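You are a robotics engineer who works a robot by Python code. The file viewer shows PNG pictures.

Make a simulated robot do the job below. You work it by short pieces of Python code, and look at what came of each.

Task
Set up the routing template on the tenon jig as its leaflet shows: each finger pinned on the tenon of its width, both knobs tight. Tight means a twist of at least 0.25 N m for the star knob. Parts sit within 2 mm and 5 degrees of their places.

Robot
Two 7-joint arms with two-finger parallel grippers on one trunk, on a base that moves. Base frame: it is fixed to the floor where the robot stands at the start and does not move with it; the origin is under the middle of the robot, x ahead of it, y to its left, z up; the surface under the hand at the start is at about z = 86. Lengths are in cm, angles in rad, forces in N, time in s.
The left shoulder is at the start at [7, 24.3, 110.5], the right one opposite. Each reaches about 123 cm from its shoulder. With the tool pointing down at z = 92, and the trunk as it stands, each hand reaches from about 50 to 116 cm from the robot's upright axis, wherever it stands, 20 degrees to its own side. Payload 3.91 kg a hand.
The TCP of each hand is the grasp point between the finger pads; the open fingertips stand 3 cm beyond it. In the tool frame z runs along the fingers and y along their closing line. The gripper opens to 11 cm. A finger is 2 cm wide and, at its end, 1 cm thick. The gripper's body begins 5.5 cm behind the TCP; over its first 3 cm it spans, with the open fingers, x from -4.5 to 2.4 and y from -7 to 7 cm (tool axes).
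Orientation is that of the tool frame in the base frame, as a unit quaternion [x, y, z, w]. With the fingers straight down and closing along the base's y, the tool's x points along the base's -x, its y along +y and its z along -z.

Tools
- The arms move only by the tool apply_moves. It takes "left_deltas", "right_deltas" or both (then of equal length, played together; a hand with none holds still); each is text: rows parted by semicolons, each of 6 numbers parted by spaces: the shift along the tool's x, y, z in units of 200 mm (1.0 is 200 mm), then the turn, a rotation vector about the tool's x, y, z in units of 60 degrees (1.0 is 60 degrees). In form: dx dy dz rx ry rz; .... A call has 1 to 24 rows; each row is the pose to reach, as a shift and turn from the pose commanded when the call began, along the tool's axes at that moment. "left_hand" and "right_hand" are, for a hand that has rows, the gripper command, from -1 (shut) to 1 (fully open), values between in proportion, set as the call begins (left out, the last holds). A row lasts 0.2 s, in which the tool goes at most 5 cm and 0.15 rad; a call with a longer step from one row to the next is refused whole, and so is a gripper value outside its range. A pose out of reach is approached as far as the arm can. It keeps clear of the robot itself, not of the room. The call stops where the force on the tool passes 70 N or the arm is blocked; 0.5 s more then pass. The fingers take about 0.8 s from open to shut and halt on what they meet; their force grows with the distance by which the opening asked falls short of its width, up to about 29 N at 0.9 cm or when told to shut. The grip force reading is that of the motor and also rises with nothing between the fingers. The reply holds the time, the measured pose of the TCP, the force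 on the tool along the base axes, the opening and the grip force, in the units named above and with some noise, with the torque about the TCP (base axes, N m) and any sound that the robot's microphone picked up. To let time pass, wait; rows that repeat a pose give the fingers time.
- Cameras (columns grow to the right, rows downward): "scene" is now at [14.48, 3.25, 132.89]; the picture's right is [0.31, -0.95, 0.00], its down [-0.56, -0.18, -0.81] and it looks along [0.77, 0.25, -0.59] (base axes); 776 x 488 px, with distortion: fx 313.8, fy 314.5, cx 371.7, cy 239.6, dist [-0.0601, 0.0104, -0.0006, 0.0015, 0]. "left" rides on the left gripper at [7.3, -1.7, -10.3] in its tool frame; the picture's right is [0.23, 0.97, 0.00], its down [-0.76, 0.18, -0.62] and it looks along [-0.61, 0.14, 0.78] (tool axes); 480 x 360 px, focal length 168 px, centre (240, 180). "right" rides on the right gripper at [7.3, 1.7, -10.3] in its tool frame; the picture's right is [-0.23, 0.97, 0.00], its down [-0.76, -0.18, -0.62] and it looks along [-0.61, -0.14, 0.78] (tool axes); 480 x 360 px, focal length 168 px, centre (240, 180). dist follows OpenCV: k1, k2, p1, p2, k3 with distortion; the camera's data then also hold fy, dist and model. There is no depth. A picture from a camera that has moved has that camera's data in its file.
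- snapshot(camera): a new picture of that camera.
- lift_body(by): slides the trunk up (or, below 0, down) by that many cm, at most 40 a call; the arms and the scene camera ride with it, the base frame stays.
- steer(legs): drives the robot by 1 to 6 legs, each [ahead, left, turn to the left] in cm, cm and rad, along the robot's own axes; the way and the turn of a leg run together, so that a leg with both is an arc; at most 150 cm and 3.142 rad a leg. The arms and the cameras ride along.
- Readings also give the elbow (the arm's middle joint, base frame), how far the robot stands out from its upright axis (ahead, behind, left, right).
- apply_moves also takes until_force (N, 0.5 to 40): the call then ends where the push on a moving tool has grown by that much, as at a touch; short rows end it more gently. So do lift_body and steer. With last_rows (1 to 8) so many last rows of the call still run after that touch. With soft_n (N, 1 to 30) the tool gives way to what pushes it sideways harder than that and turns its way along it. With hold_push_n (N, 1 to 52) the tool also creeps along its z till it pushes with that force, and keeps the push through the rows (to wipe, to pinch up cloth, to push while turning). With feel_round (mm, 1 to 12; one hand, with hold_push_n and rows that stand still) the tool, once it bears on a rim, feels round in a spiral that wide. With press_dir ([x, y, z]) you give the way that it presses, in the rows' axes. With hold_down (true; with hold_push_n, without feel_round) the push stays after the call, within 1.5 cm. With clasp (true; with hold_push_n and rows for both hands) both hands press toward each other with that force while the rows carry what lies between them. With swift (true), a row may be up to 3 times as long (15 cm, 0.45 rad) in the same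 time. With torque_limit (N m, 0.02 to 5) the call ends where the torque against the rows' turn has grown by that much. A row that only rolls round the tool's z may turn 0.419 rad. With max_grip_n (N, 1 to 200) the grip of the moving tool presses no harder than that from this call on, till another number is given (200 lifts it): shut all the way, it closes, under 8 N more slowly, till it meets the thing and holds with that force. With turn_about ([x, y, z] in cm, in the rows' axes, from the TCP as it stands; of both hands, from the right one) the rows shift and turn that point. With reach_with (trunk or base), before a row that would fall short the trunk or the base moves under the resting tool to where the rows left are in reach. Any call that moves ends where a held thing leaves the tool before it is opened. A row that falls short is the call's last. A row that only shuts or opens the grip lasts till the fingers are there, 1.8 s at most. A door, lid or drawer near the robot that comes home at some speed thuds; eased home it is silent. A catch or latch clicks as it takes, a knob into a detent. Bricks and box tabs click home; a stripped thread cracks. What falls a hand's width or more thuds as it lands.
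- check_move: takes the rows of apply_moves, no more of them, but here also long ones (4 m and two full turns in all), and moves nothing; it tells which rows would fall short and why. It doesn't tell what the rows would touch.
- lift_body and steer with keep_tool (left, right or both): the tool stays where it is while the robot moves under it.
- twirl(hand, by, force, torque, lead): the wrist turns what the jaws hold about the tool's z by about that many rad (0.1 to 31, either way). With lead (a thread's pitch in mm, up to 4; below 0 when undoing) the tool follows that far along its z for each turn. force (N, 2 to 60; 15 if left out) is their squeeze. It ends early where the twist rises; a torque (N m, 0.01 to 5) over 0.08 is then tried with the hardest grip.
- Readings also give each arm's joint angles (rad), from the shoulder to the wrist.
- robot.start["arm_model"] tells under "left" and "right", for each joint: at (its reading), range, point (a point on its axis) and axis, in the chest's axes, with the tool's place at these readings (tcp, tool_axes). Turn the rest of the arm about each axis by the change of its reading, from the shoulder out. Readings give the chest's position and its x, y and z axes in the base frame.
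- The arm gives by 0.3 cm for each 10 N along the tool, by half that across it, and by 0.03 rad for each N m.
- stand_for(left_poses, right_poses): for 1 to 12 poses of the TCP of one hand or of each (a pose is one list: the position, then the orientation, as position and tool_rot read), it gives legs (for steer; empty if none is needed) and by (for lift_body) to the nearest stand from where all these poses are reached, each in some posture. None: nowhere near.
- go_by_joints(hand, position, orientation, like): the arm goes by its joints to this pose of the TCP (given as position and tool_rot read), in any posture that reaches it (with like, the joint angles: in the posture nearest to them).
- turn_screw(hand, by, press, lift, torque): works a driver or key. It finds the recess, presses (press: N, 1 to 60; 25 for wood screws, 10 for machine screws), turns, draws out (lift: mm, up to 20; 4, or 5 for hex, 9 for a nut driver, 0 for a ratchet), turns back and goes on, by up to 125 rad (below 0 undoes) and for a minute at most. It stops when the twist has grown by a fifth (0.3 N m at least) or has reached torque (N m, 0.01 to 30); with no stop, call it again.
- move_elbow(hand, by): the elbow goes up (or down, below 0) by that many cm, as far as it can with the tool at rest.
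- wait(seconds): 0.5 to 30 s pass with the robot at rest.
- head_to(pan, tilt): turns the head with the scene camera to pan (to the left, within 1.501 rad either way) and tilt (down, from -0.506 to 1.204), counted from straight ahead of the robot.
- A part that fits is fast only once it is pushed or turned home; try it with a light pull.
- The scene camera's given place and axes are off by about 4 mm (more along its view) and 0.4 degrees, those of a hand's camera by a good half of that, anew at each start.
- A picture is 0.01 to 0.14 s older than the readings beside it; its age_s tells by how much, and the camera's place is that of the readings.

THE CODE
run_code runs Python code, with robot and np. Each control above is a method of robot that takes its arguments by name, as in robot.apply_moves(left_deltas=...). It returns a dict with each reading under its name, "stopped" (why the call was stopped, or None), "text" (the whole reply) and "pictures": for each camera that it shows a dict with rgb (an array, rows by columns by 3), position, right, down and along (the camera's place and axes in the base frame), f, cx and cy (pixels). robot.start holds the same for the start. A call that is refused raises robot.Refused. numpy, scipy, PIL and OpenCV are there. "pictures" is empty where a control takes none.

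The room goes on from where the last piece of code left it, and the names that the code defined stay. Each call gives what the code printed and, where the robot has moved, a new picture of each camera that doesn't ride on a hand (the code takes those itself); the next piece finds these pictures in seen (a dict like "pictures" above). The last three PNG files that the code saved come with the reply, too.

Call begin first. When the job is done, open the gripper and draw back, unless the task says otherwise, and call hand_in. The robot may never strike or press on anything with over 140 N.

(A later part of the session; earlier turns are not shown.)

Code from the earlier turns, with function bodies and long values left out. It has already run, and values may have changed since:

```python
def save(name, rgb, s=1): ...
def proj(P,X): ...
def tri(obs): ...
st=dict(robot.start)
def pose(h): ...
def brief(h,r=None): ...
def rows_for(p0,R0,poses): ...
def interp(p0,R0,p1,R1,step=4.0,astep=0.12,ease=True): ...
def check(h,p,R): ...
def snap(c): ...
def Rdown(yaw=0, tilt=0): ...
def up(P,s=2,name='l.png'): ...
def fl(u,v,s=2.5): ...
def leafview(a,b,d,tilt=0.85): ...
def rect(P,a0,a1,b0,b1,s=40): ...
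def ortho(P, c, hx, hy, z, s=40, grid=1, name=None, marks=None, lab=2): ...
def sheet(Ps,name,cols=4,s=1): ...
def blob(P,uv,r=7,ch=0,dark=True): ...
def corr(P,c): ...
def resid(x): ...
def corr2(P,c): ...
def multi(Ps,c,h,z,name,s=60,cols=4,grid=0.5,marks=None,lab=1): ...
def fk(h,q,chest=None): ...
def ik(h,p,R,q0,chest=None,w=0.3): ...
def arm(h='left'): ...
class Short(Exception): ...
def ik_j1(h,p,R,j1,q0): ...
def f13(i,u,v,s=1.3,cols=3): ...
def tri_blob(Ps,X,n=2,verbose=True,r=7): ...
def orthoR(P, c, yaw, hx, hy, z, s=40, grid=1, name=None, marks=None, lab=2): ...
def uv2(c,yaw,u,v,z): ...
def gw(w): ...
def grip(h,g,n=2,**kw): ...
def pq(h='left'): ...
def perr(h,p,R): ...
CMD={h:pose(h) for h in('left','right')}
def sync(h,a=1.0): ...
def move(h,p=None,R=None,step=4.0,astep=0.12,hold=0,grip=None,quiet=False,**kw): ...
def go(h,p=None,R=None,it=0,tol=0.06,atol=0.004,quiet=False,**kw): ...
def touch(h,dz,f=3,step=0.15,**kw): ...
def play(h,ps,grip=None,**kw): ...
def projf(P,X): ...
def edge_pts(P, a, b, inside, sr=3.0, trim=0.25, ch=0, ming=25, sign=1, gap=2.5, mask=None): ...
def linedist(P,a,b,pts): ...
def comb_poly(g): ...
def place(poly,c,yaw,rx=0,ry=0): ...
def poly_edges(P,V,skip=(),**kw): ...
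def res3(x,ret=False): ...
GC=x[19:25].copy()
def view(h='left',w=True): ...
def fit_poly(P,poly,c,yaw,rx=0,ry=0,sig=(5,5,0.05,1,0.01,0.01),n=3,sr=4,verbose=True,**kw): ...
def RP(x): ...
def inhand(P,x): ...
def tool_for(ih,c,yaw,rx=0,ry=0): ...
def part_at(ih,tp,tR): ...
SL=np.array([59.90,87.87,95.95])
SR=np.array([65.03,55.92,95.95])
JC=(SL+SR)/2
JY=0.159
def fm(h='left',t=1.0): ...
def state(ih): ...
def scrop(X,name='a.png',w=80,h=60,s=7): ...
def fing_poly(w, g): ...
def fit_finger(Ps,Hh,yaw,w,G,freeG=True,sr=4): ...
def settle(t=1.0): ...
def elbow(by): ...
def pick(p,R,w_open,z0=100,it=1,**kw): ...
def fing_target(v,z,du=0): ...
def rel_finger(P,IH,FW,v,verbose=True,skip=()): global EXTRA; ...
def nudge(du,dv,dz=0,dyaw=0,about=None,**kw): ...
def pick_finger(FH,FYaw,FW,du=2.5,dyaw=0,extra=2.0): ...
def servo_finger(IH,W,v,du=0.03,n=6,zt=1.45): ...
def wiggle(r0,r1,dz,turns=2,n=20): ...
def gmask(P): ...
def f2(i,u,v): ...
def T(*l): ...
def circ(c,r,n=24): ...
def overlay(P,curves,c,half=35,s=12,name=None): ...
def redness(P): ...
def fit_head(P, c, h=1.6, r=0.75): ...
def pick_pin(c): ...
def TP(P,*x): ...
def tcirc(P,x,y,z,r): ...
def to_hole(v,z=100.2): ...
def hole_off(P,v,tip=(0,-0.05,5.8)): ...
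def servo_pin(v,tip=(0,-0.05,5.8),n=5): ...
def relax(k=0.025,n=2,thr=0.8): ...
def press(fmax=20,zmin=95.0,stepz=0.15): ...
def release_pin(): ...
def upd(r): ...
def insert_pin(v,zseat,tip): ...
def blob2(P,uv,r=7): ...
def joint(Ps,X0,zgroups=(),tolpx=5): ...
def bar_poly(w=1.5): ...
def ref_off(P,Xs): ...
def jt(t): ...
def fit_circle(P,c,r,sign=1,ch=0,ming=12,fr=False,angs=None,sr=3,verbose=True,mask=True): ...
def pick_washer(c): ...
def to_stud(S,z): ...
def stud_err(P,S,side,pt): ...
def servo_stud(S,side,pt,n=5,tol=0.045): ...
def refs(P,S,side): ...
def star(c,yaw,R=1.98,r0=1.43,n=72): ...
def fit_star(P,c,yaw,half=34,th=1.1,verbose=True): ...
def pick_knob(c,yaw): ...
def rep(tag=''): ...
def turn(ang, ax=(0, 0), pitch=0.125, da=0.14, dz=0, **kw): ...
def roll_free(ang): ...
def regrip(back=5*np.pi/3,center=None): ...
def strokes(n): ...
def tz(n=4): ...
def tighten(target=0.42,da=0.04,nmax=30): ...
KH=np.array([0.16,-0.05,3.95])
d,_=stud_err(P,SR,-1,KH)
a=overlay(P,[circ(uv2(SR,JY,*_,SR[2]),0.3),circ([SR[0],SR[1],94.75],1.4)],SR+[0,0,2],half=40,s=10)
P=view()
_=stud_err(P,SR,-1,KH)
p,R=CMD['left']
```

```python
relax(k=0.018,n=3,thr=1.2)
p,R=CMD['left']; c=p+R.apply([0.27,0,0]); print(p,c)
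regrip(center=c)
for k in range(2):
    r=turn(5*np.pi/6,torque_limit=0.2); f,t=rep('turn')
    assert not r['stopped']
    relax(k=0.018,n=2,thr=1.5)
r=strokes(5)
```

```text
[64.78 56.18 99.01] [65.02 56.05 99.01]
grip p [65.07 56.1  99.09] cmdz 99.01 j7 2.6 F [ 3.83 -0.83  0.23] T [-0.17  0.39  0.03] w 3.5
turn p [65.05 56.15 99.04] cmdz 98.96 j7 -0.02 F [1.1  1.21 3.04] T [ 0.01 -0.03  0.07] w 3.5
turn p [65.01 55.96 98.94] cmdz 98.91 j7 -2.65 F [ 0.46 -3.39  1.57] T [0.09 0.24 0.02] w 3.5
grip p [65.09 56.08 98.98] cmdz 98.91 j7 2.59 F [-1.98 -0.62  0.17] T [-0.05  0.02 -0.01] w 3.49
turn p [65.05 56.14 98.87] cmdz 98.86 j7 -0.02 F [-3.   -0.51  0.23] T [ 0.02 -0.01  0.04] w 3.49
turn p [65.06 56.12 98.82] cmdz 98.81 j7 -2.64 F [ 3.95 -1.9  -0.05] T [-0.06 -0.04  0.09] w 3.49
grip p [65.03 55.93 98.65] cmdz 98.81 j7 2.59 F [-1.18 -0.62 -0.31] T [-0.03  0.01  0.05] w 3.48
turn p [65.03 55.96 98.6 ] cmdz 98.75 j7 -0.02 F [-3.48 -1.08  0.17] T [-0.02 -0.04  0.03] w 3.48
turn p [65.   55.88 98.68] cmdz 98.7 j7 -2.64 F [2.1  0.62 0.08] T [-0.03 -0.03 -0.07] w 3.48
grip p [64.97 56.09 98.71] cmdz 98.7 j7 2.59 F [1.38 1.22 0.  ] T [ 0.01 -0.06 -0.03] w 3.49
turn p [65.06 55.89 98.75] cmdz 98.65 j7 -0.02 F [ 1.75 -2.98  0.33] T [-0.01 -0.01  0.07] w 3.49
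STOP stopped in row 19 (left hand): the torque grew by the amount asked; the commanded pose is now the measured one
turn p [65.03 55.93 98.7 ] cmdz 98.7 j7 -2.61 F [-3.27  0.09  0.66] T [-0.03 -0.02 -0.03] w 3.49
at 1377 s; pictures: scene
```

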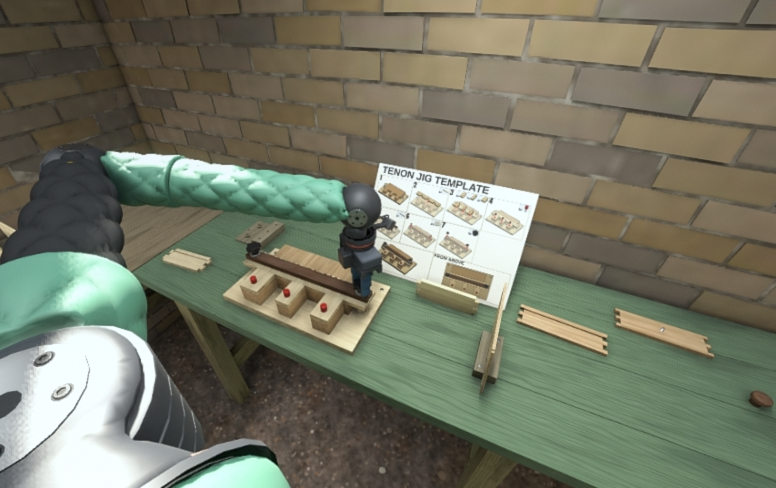

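```python
regrip(back=4*np.pi/3)
def tighten2(da=0.06,nmax=45):
    for i in range(nmax):
        r=turn(da,torque_limit=0.4); t=tz(1)
        if i%4==0 or r['stopped'] or t>0.2: print(i,'j7',round(st['left_joint angles'][6],3),'Tz',round(t,3),'F',st['left_mean force'],'w',st['left_gripper_width'],'z',pose('left')[0][2])
        if r['stopped'] or t>0.3: return True
    return False
if tighten2():
    t=tighten(target=0.42,da=0.007,nmax=14); print(tz(4),st['left_joint angles'][6],st['left_gripper_width'])
P=view(w=False); overlay(P,[],TP(P,0,0,2),half=40,s=10,name='a.png')
```

```text
grip p [64.96 55.92 98.51] cmdz 98.7 j7 1.59 F [0.96 1.31 0.28] T [-0.03 -0.05  0.  ] w 3.49
0 j7 1.534 Tz 0.07 F [1.55, 1.37, 0.39] w 3.49 z 98.51
4 j7 1.295 Tz 0.06 F [2.55, 1.37, 0.14] w 3.49 z 98.51
8 j7 1.058 Tz 0.1 F [1.79, 1.1, 0.5] w 3.49 z 98.5
12 j7 0.819 Tz 0.12 F [2.1, 1.61, 0.72] w 3.49 z 98.5
STOP stopped in row 1 (left hand): the torque grew by the amount asked; the commanded pose is now the measured one
15 j7 0.674 Tz 0.02 F [1.31, 1.1, 0.09] w 3.49 z 98.55
0 j7 0.667 Tz 0.1 F [1.89, 1.48, 0.19] w 3.49
1 j7 0.665 Tz 0.23 F [1.87, 1.21, 0.07] w 3.49
2 j7 0.665 Tz 0.55 F [1.92, 0.77, 0.04] w 3.48
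0.545 0.665 3.5
at 1407 s; pictures: scene, a.png
```

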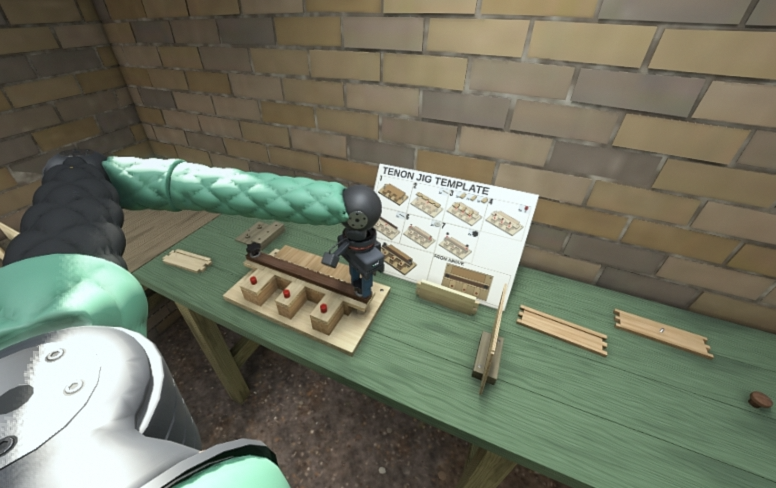

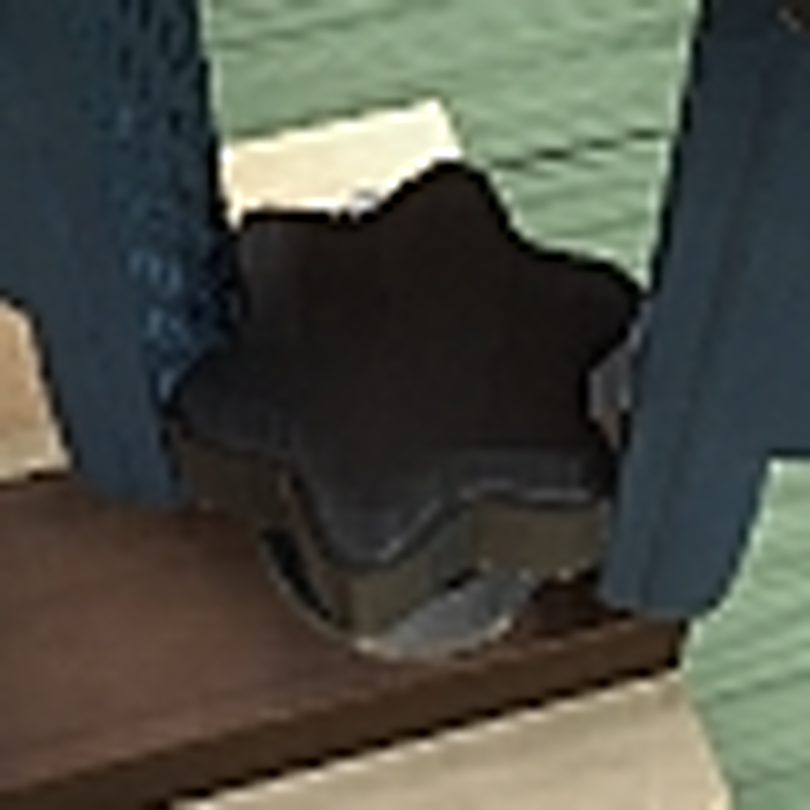

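```python
turn(-0.007); print(tz(1))
grip('left',gw(5.6),3); p,R=CMD['left']; go('left',p+[0,0,9],R,step=1.5,quiet=True)
go('left',[60,71,112],Rdown(JY),grip=1); E1=view(w=False); arm()
orthoR(E1,JC,JY,11,20,92.9,42,lab=1,name='a.png',marks=comb_poly(GC).tolist())
E=[]
for S in (SL,SR):
    p=uv2(S,JY,-7,0.5,106); go('left',p,Rdown(JY,0.5),quiet=True)
    p=uv2(S,JY,-8,0.5,101.5); go('left',p,Rdown(JY,0.85),step=1.5,until_force=8); arm(); E.append(view(w=False))
    go('left',p+[0,0,5],Rdown(JY,0.6),quiet=True)
save('b.png',np.hstack([overlay(P,[],S,half=45,s=9) for P,S in zip(E,(SL,SR))]))
```

```text
0.29
left p [65.01 55.96 98.55] z [0.001, 0.004, -1.0] y [0.341, 0.94, 0.004] F [-0.3, -0.1, 0.4] T [0.04, 0.0, 0.01] w 5.61 gf 0.1 stop None
at [ 59.82  71.04 112.21] err [-0.18  0.04  0.21] [ 0.  0. -1.] F [0.02, -0.05, -0.03] w 11.01
[ 1.55  1.65 -1.45  2.29  1.64 -1.64  0.81] elbow [17.53, 98.43, 127.29] chest [11.4, 19.89, 126.97]
at [ 51.82  87.04 101.72] err [-0.1  -0.06  0.22] [4. 3. 1.] F [0.08, -0.06, 0.01] w 11.01
[ 1.73  2.23 -1.95  2.36  0.93 -0.68  0.52] elbow [-11.71, 89.03, 120.87] chest [11.13, 19.83, 126.82]
clock: 1424.8
left_position: [54.31, 74.81, 106.38]
left_tool_rot: [-0.075, 0.958, 0.021, 0.276]
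left_contact_force: [0.2, -0.2, -0.7]
left_wrist_torque: [0.04, -0.01, -0.05]
left_gripper_width: 11.01
left_gripper_force: 0.0
left_joint angles: [1.621, 1.997, -1.726, 2.513, 1.087, -1.096, 0.778]
left_elbow: [-1.22, 94.72, 125.36]
left hand out of reach, approached as far as the arm can: row 4 (row 4: joint 4 at its end (1 is at the shoulder); short by 2.0 cm and 0.0 rad)
right_position: [56.05, -32.08, 127.81]
right_tool_rot: [0.294, 0.956, -0.001, 0.0]
right_contact_force: [-0.7, -0.5, -1.0]
right_wrist_torque: [-0.02, -0.04, -0.03]
right_gripper_width: 6.8
right_gripper_force: 0.0
right_joint angles: [1.571, 1.639, -1.1, 2.265, -1.257, 1.927, -1.861]
right_elbow: [17.59, -58.51, 128.26]
left joints allow a turn about the tool's z of: [5.585, -2.269]
trunk travel left (down, up): [-71.6, 22.4]
robot x, y, heading: [10.76, 19.9, 0.006]
stands out: [51.7, 27.0, 83.4, 86.9]
chest position: [11.19, 19.92, 126.78]
chest axes: [[1.0, 0.0003, -0.0025], [-0.0003, 1.0, 0.0002], [0.0025, -0.0002, 1.0]]
head pan, tilt: [0.6, 0.649]
Traceback (most recent call last):
  File "code109", line 8, in <module>
    p=uv2(S,JY,-7,0.5,106); go('left',p,Rdown(JY,0.5),quiet=True)
                            ~~^^^^^^^^^^^^^^^^^^^^^^^^^^^^^^^^^^^
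  File "code27", line 27, in go
    if r['stopped'] or 'out of reach' in r['text']: print(r['text']); raise Short(str(r['stopped']))
                                                                      ^^^^^^^^^^^^^^^^^^^^^^^^^^^^^^
Short: None
at 1425 s; pictures: scene, a.png
```

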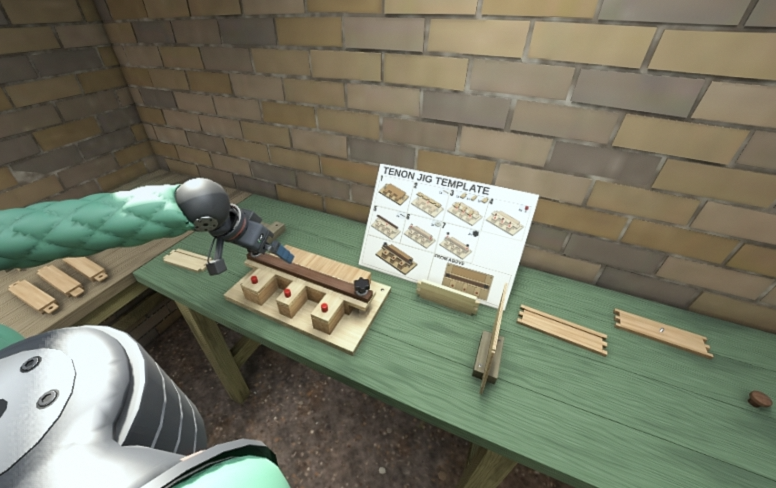

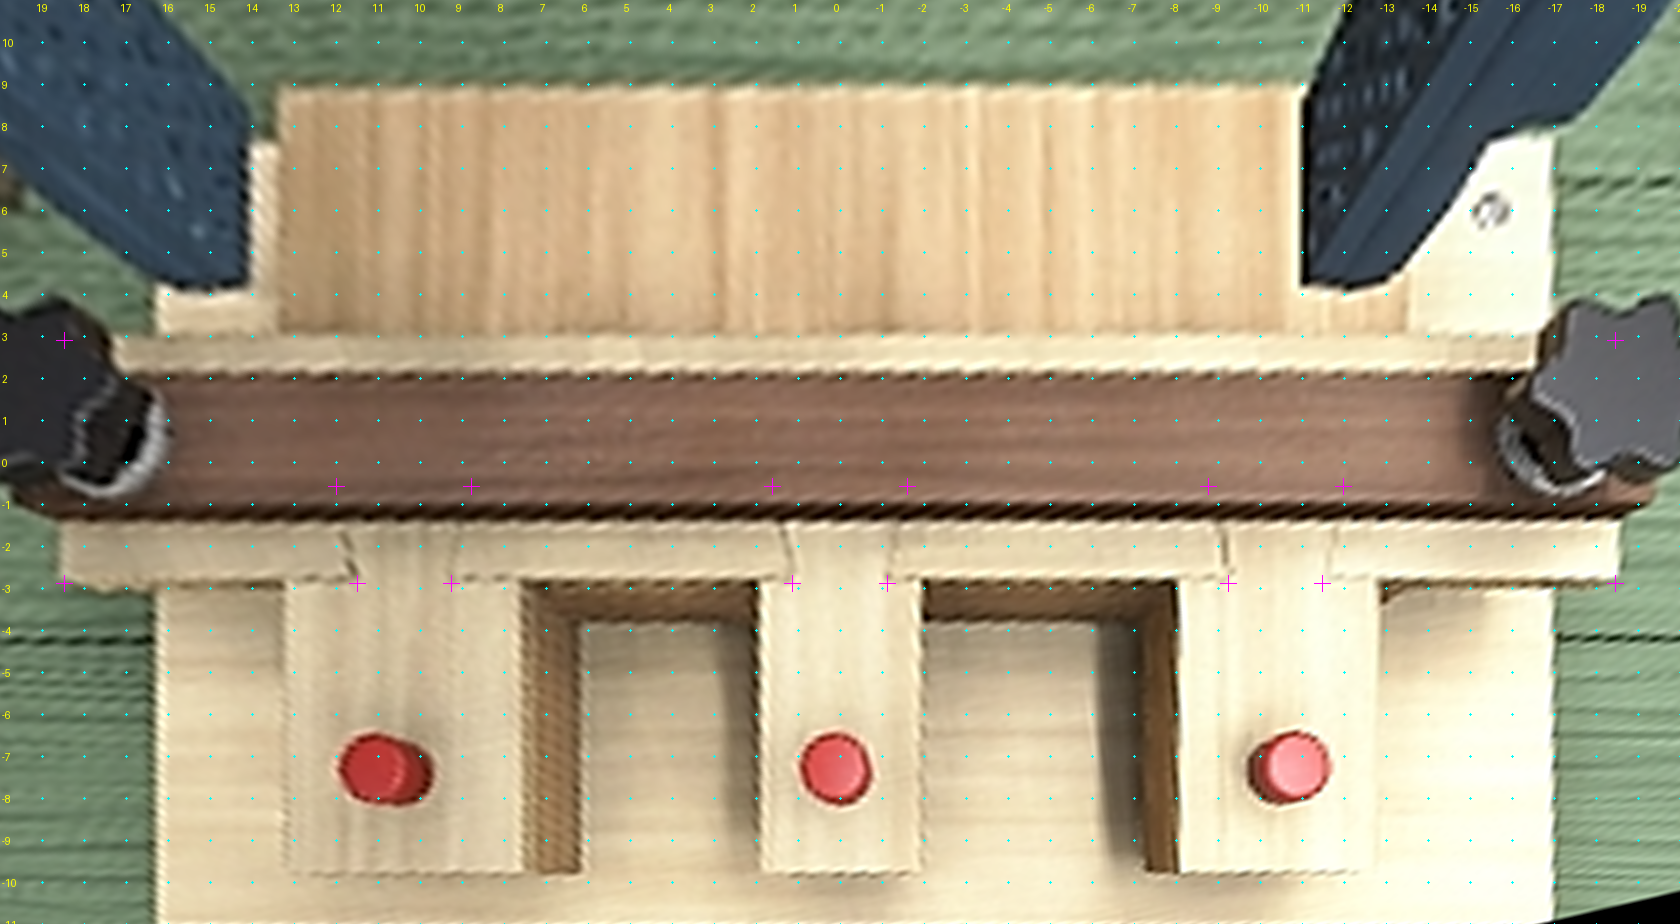

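```python
go('left',[61,72,110],Rdown(JY-0.6),quiet=True)
go('left',uv2(SR,JY,0,9,107),Rdown(JY-1.4,0.4),quiet=True)
go('left',uv2(SR,JY,0,8,102),Rdown(JY-1.4,0.8),step=1.5,until_force=8); E.append(view(w=False)); arm()
save('b.png',np.hstack([overlay(P,[],S,half=45,s=9) for P,S in zip(E,(SL,SR))]))
go('left',uv2(SR,JY,0,9,108),Rdown(JY-1.4,0.3),quiet=True)
Rk=Rdown(-1.371); go('left',[59.88,88.0,108],Rk,grip=gw(5.6),quiet=True)
go('left',[59.88,88.0,101.5],Rk,step=1.5,it=1); P=view(w=False)
kc=np.array([SL[0],SL[1],97.25]); overlay(P,[star(kc,-1.371)],kc,half=40,s=10,name='a.png')
```

```text
at [ 64.03  64.01 102.11] err [0.27 0.19 0.11] [1. 1. 1.] F [-0.04, -0.02, 0.05] w 11.01
[ 1.41  1.69 -1.67  2.2   2.13 -0.82 -1.06] elbow [15.2, 98.03, 126.77] chest [11.37, 20.04, 126.69]
at [ 59.88  88.17 101.56] err [0.   0.17 0.06] [ 0.  0. -0.] F [-0.06, -0.08, -0.16] w 5.57
at 1444 s; pictures: scene, b.png, a.png
```

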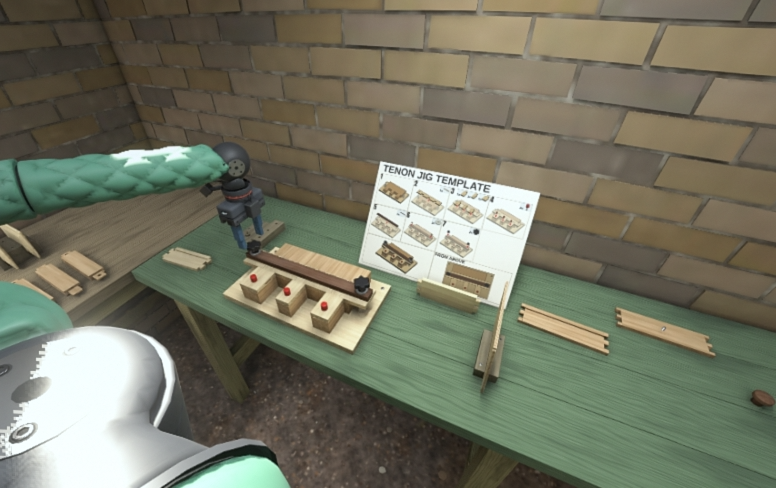

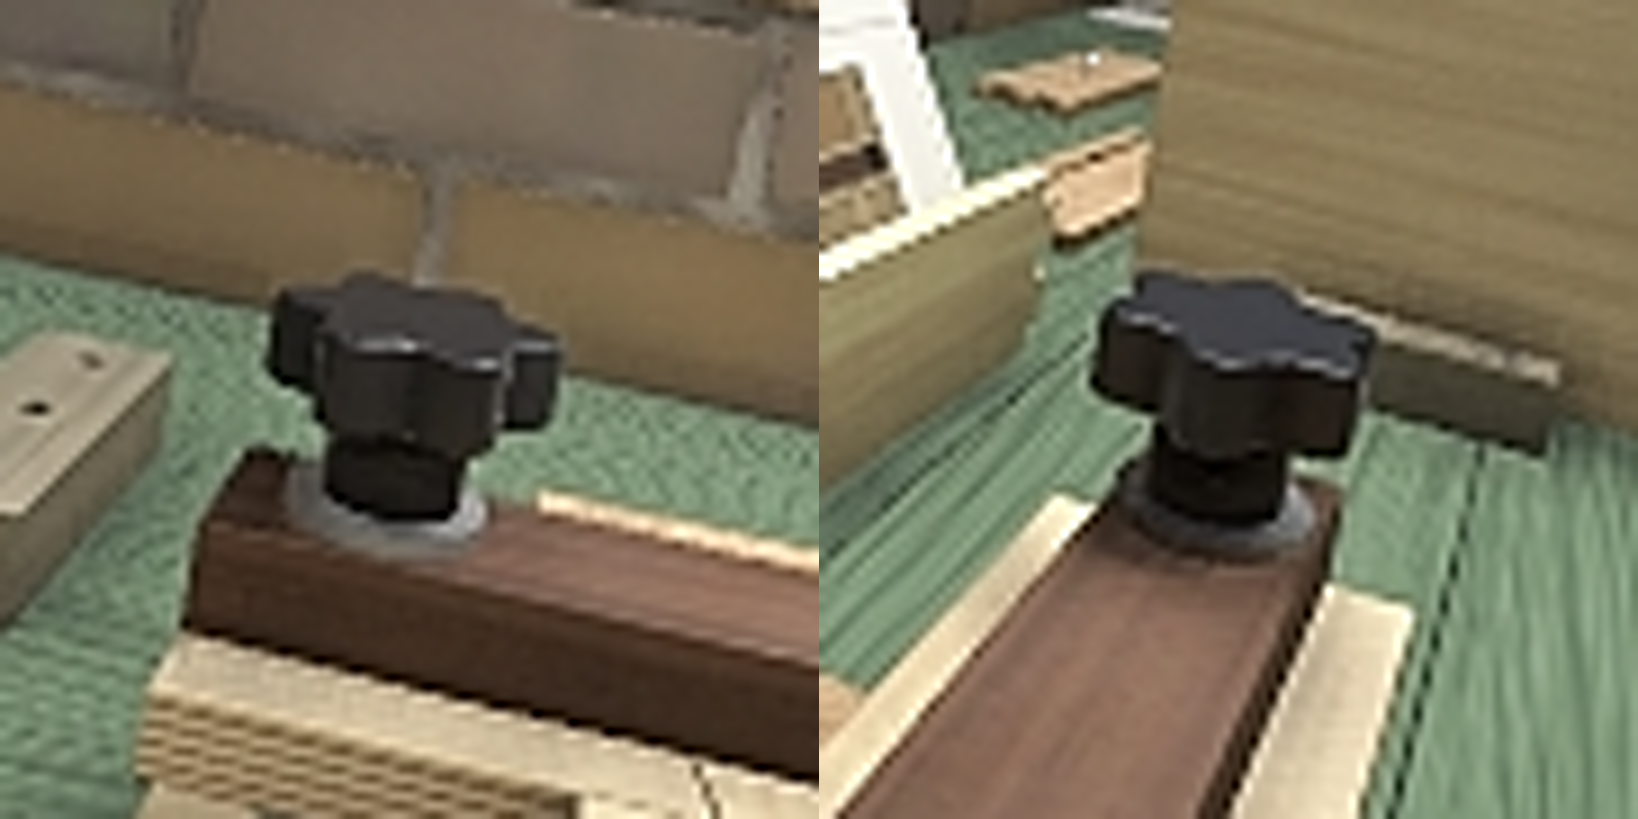

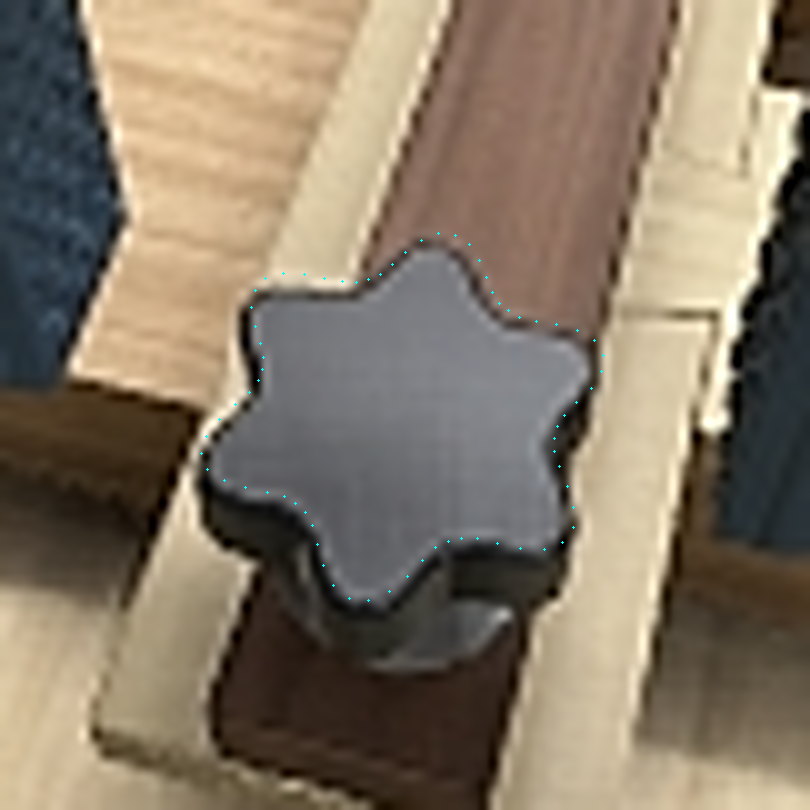

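```python
print(CMD)
r = robot.wait(seconds=0.5)
print(r['text'])
from PIL import Image
p = robot.snapshot(camera='left')
print(p.keys())
P = p['pictures']['left']
Image.fromarray(P['rgb']).resize((960,720), Image.LANCZOS).save('final_left0.png')
```

```text
{'left': (array([ 59.88,  88.  , 101.5 ]), Rotation.from_matrix(array([[-0.2 ,  0.98, -0.  ],
                            [ 0.98,  0.2 ,  0.  ],
                            [ 0.  , -0.  , -1.  ]]))), 'right': (array([ 56.15, -31.73, 128.13]), Rotation.from_matrix(array([[-0.83,  0.56,  0.  ],
                            [ 0.56,  0.83, -0.  ],
                            [-0.  , -0.  , -1.  ]])))}
clock: 1444.2
left_position: [59.88, 88.17, 101.56]
left_tool_rot: [0.633, 0.774, 0.0, 0.0]
left_contact_force: [0.0, 0.5, -1.0]
left_mean force: [-0.31, -0.2, 0.03]
left_wrist_torque: [0.04, 0.02, -0.01]
left_gripper_width: 5.57
left_gripper_force: 0.0
left_joint angles: [1.344, 1.773, -1.494, 2.044, 1.545, -1.419, -1.096]
left_elbow: [10.9, 97.71, 128.4]
right_position: [56.15, -31.93, 127.94]
right_tool_rot: [0.294, 0.956, -0.001, 0.0]
right_contact_force: [0.3, 0.6, 0.0]
right_mean force: [0.14, -0.3, -0.03]
right_wrist_torque: [0.01, 0.03, -0.05]
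right_gripper_width: 6.8
right_gripper_force: 0.1
right_joint angles: [1.56, 1.637, -1.077, 2.264, -1.248, 1.936, -1.859]
right_elbow: [17.54, -58.56, 128.16]
trunk travel left (down, up): [-71.2, 22.8]
robot x, y, heading: [10.76, 19.9, 0.006]
stands out: [54.9, 27.0, 85.4, 86.8]
chest position: [11.34, 20.15, 126.27]
chest axes: [[1.0, 0.0003, -0.0037], [-0.0003, 1.0, -0.0005], [0.0037, 0.0005, 1.0]]
head pan, tilt: [0.6, 0.649]
dict_keys(['stopped', 'text', 'taken', 'pictures'])
at 1444 s; pictures: scene, final_left0.png
```

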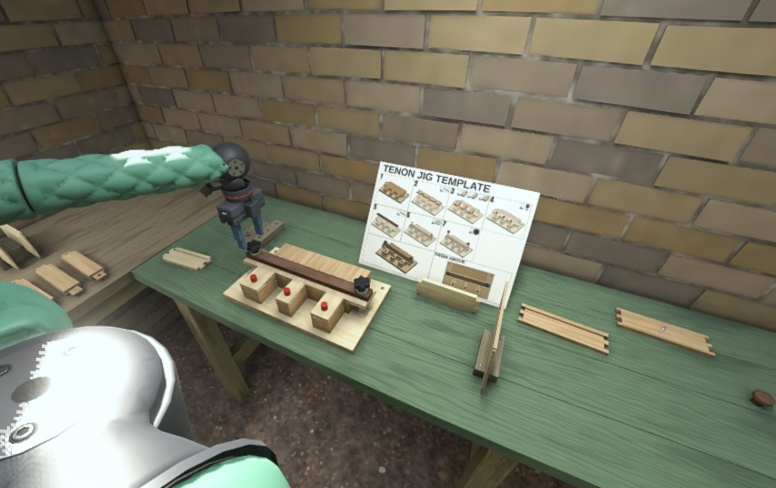

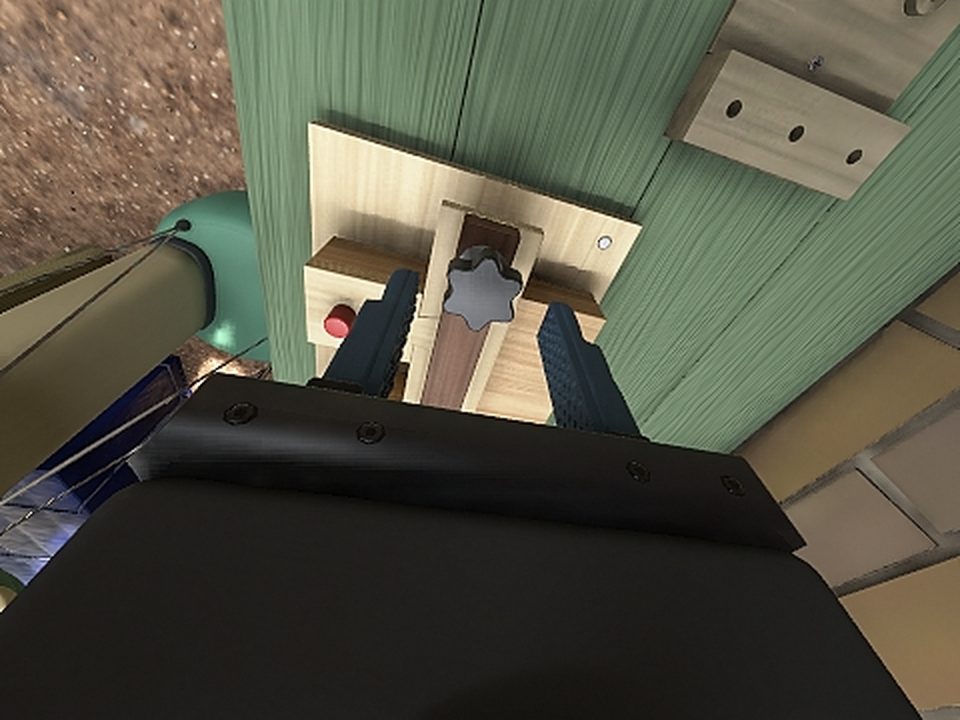

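```python
go('left',[59.88,88.0,98.8],CMD['left'][1],step=0.7,until_force=8)
grip('left',-1,3)
print('Tz0',tz(2),'F',st['left_mean force'],'w',st['left_gripper_width'])
P=view(); up(P,2,'final_left1.png')
```

```text
at [59.8  88.1  98.86] err [-0.08  0.1   0.06] [-0. -0. -0.] F [0.08, 0.14, 0.22] w 5.57
left p [59.75 88.07 98.85] z [-0.003, -0.0, -1.0] y [0.98, 0.198, -0.003] F [-1.2, 1.2, 0.2] T [0.02, -0.01, 0.02] w 3.53 gf 29.2 stop None
Tz0 0.015 F [-0.72, -0.03, -0.21] w 3.53
at 1450 s; pictures: scene, final_left1.png
```

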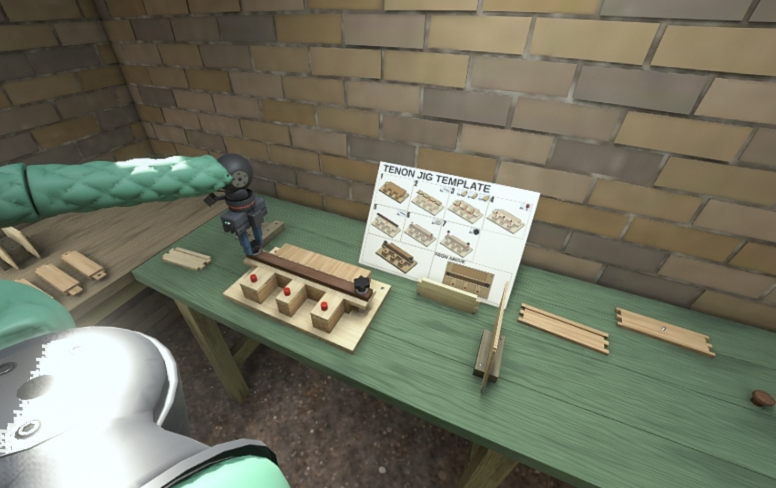

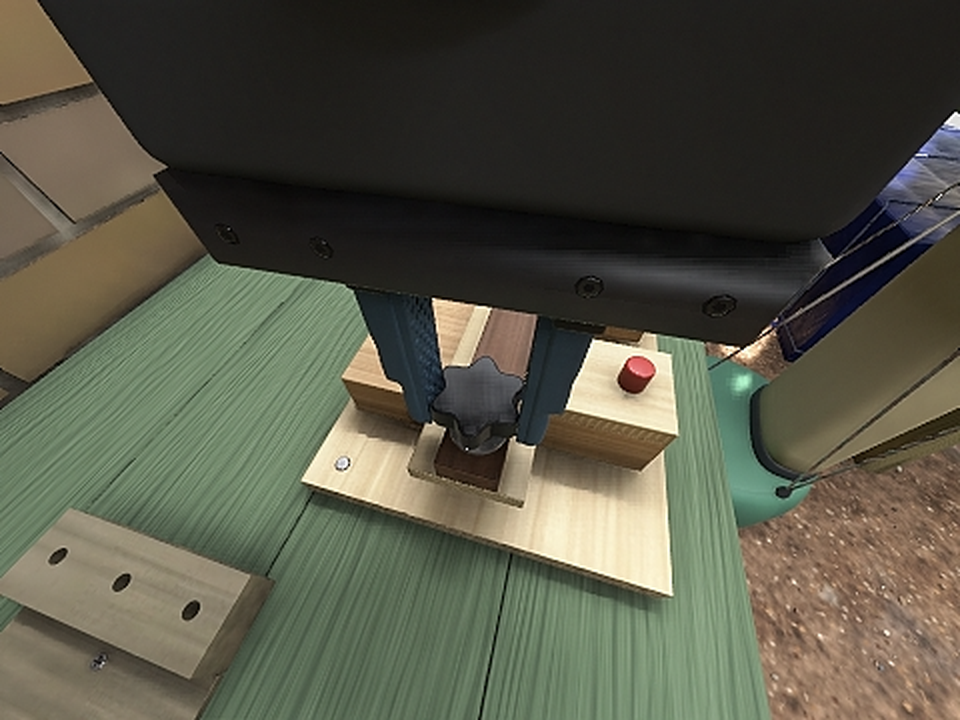

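```python
print('j7 start',st['left_joint angles'][6])
t=tighten(target=0.42,da=0.007,nmax=8)
print('steady',tz(4),'j7',st['left_joint angles'][6],'w',st['left_gripper_width'])
```

```text
j7 start -1.089
0 j7 -1.089 Tz 0.05 F [-0.48, -0.28, 0.11] w 3.53
1 j7 -1.091 Tz 0.21 F [2.67, 1.5, -0.13] w 3.53
2 j7 -1.093 Tz 0.53 F [3.03, 1.06, -0.27] w 3.53
steady 0.5225 j7 -1.093 w 3.53
at 1456 s; pictures: scene
```

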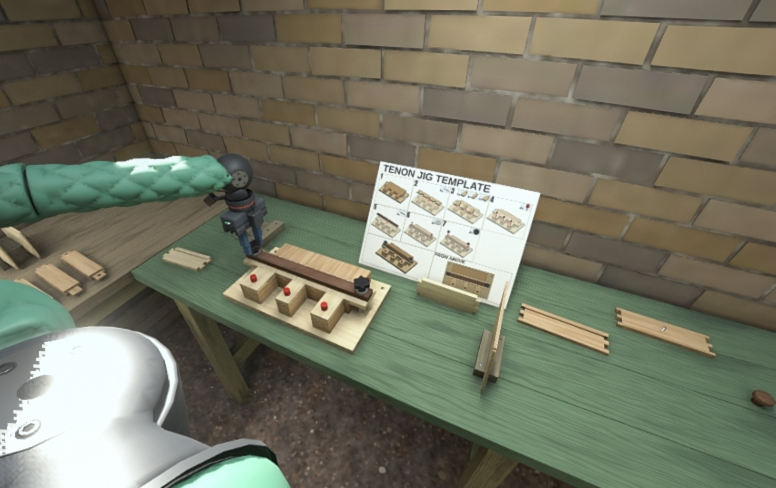

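```python
turn(-0.007); print('Tz',tz(2),'j7',st['left_joint angles'][6])
grip('left',gw(5.6),4)
go('left',[59.88,88.0,102],CMD['left'][1],step=0.8,until_force=8)
P=view(); up(P,2,'final_left2.png')
go('left',[59.88,88.0,114],CMD['left'][1],step=2)
P=view(); up(P,2,'final_left3.png')
```

```text
Tz 0.295 j7 -1.091
left p [59.9  88.04 98.68] z [-0.004, -0.002, -1.0] y [0.982, 0.189, -0.004] F [0.3, 0.7, -0.5] T [-0.01, 0.01, 0.06] w 5.58 gf 0.0 stop None
at [ 59.88  88.1  102.04] err [0.   0.1  0.04] [-2.  4.  6.] F [-0.04, 0.02, -0.16] w 5.58
at [ 59.83  88.12 114.11] err [-0.05  0.12  0.11] [-2.  4.  6.] F [-0.36, -0.31, 0.04] w 5.58
at 1466 s; pictures: scene, final_left2.png, final_left3.png
```

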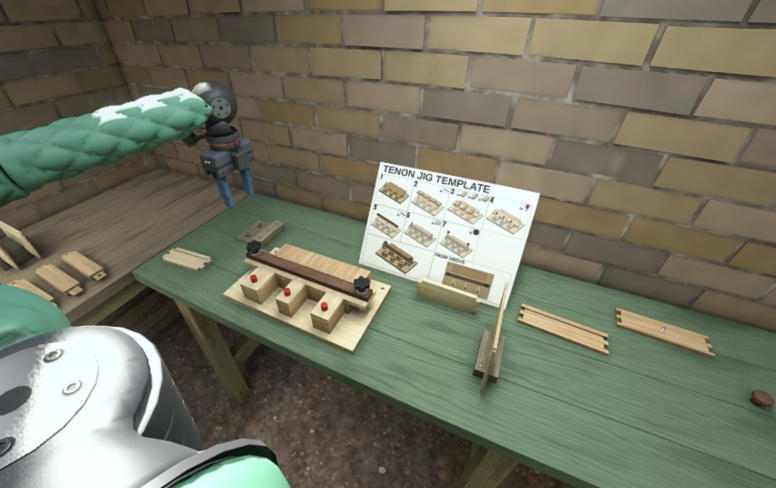

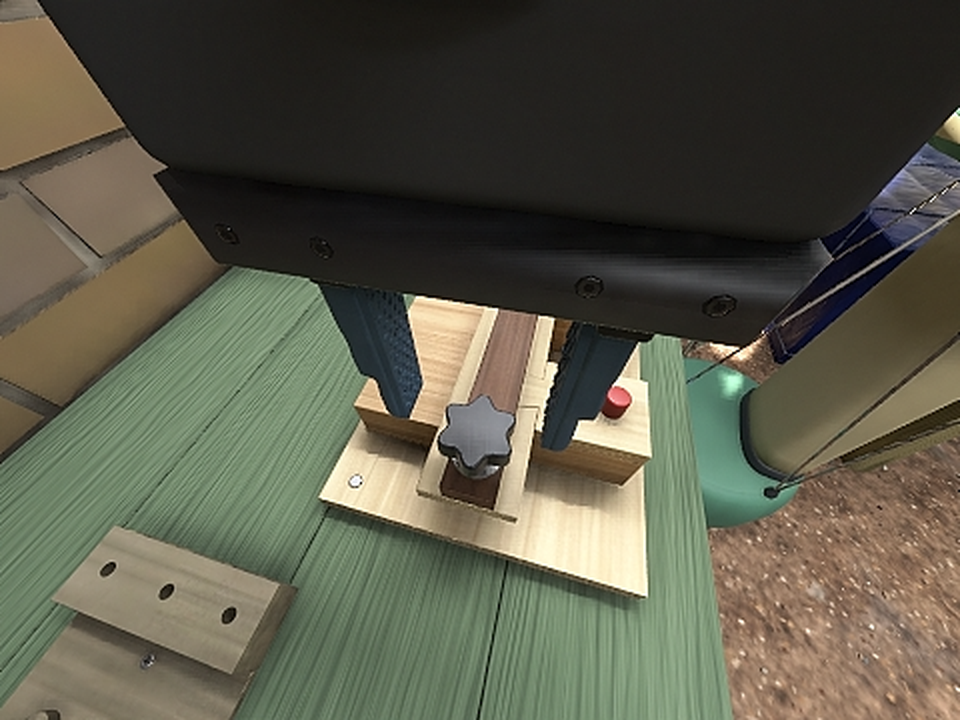

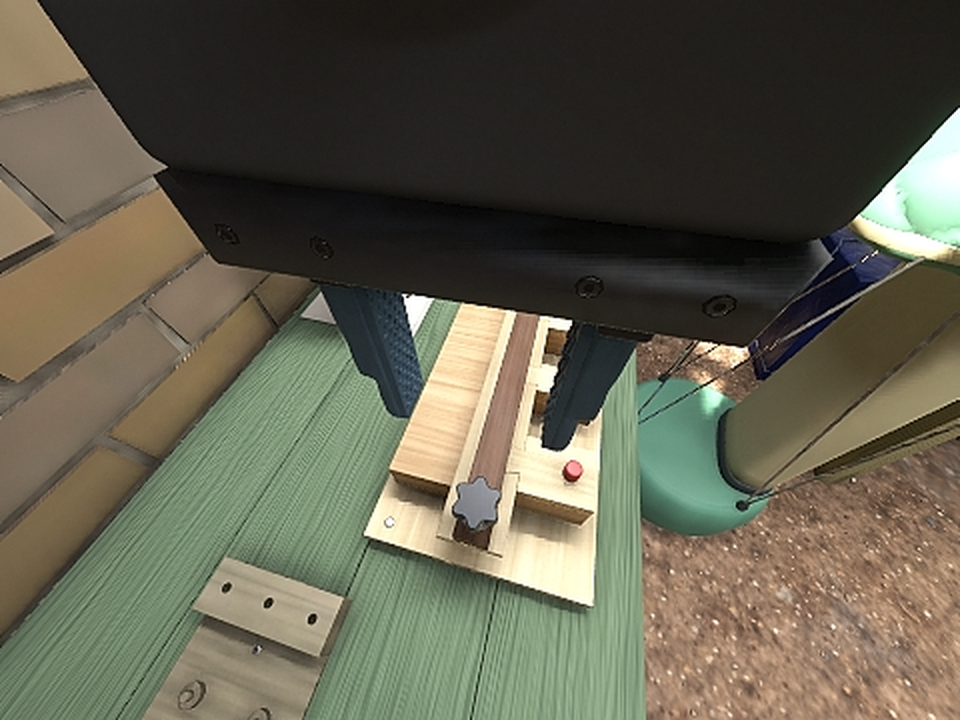

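```python
go('left',[52,88,120],Rdown(0),grip=1)
P=view(); up(P,2,'final_left4.png')
S=robot.snapshot(camera='scene')['pictures']['scene']
im=Image.fromarray(S['rgb'])
im.crop((150,190,410,365)).resize((1300,875),Image.LANCZOS).save('final_scene_zoom.png')
im.crop((350,150,550,310)).resize((1200,960),Image.LANCZOS).save('final_leaflet_zoom.png')
print(robot.wait(seconds=0.5)['text'])
```

```text
at [ 51.87  88.05 119.98] err [-0.13  0.05 -0.02] [2. 0. 2.] F [-0.15, -0.13, 0.24] w 11.02
clock: 1471.5
left_position: [51.85, 88.05, 119.98]
left_tool_rot: [-0.001, 1.0, 0.001, 0.0]
left_contact_force: [0.0, -1.0, 0.2]
left_mean force: [-0.38, -0.24, 0.18]
left_wrist_torque: [-0.02, -0.01, -0.02]
left_gripper_width: 11.02
left_gripper_force: 0.0
left_joint angles: [1.497, 1.913, -1.251, 2.14, 1.726, -1.765, 0.248]
left_elbow: [3.14, 96.07, 128.89]
right_position: [56.12, -31.81, 127.84]
right_tool_rot: [0.294, 0.956, -0.001, 0.0]
right_contact_force: [-0.9, 0.7, 0.7]
right_mean force: [-0.45, -0.16, 0.08]
right_wrist_torque: [-0.02, 0.01, -0.03]
right_gripper_width: 6.8
right_gripper_force: 0.0
right_joint angles: [1.543, 1.639, -1.066, 2.264, -1.251, 1.93, -1.861]
right_elbow: [17.22, -58.31, 128.33]
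trunk travel left (down, up): [-71.2, 22.8]
robot x, y, heading: [10.76, 19.9, 0.006]
stands out: [51.7, 27.0, 84.2, 86.9]
chest position: [11.41, 19.89, 126.6]
chest axes: [[1.0, 0.0003, -0.0031], [-0.0003, 1.0, -0.0004], [0.0031, 0.0004, 1.0]]
head pan, tilt: [0.6, 0.649]
at 1472 s; pictures: scene, final_left4.png, final_scene_zoom.png, final_leaflet_zoom.png
```

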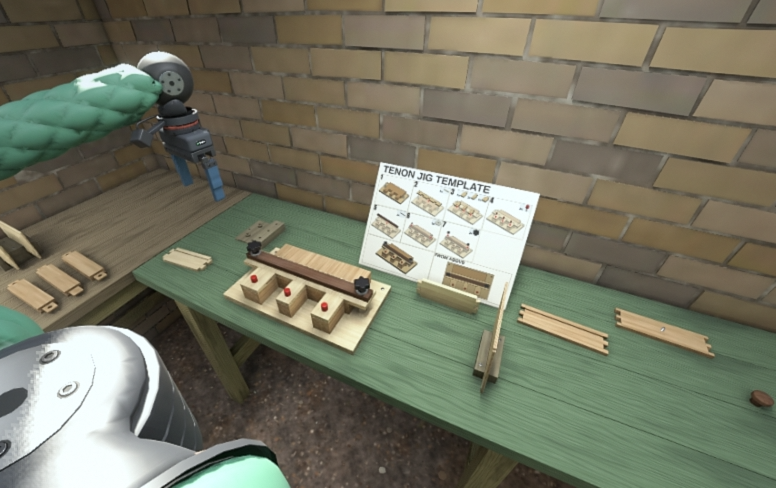

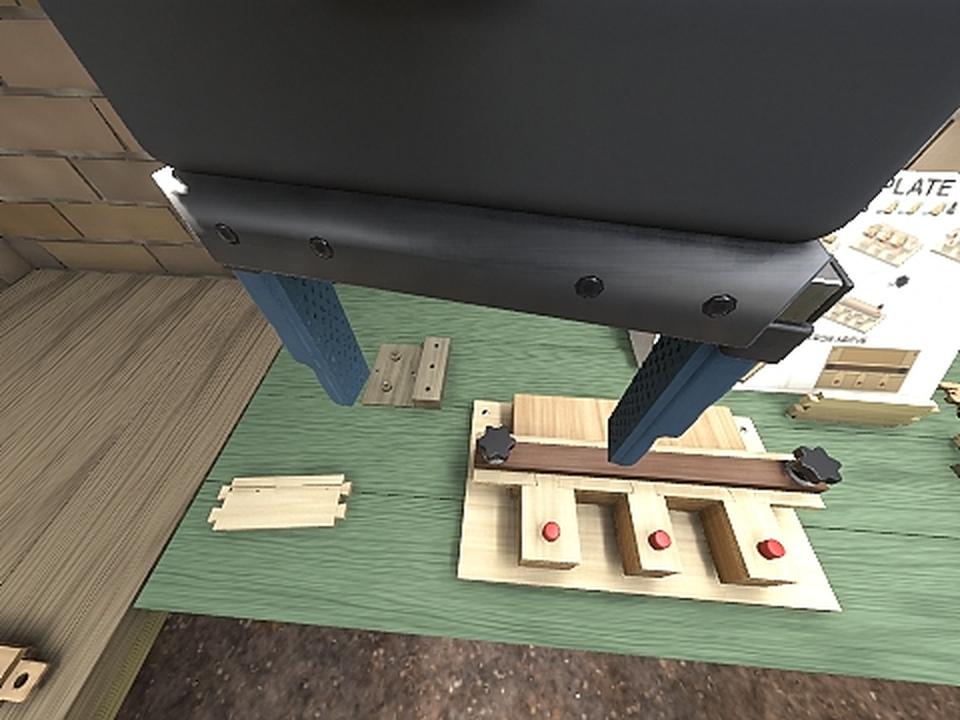

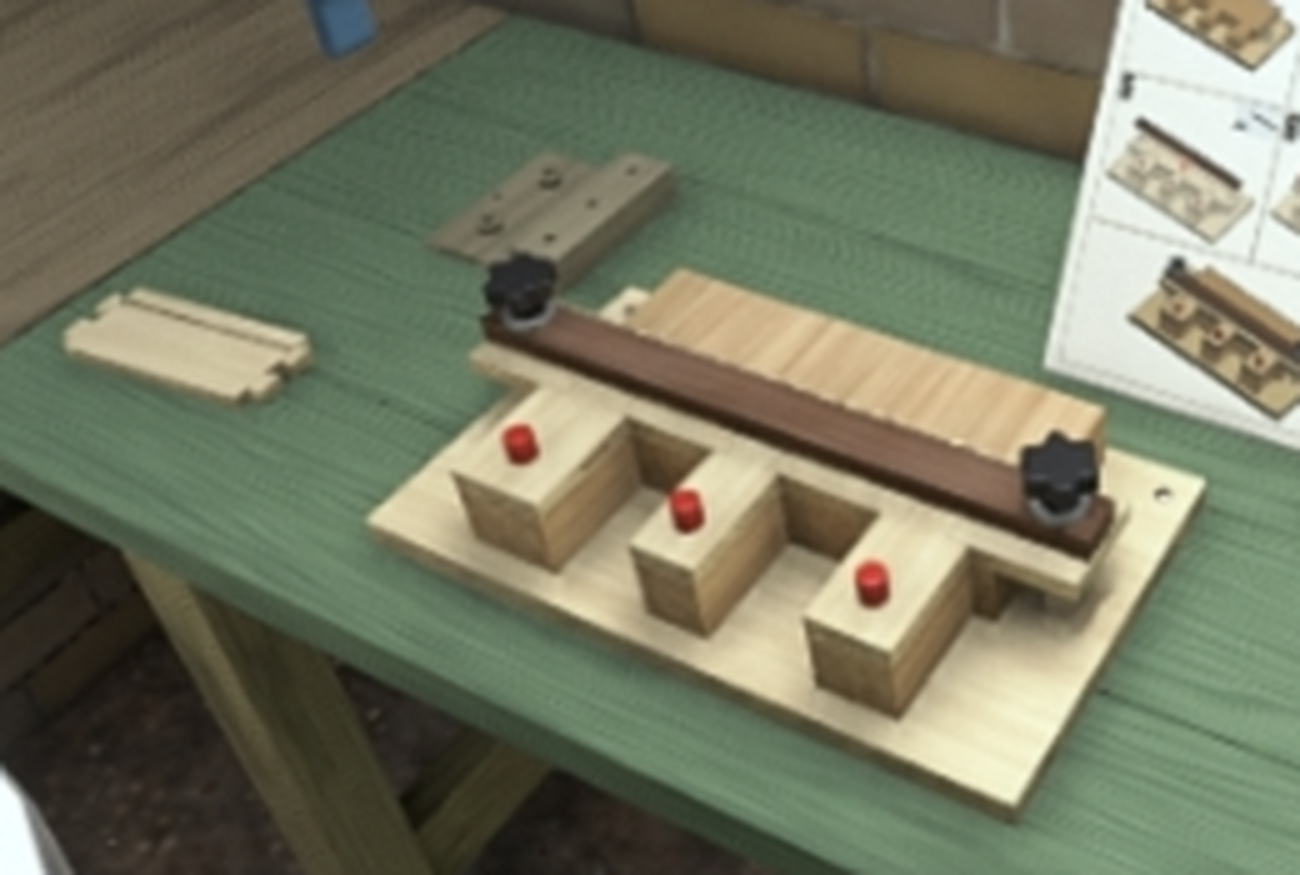

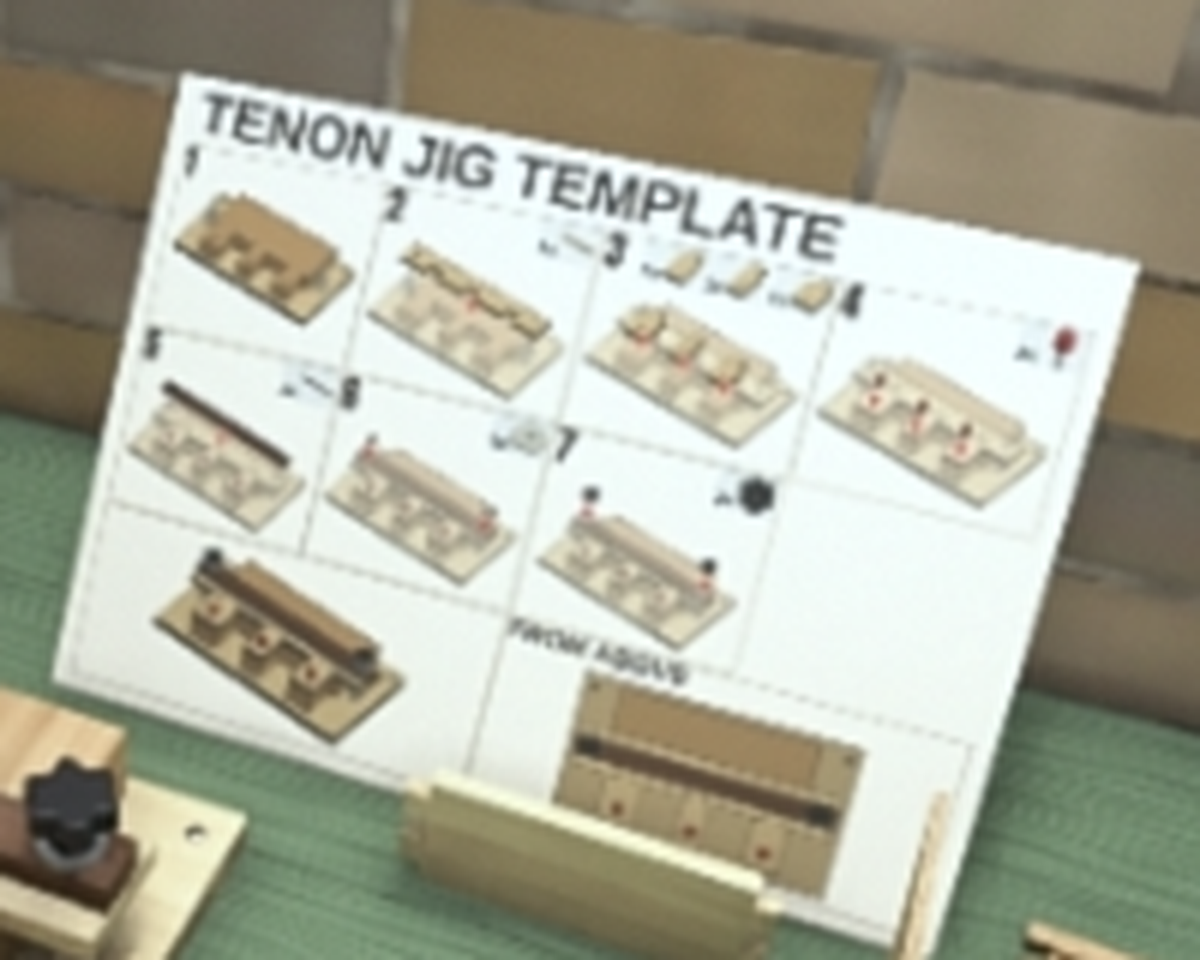

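Request:
hand_in()

```text
Handed in.
```

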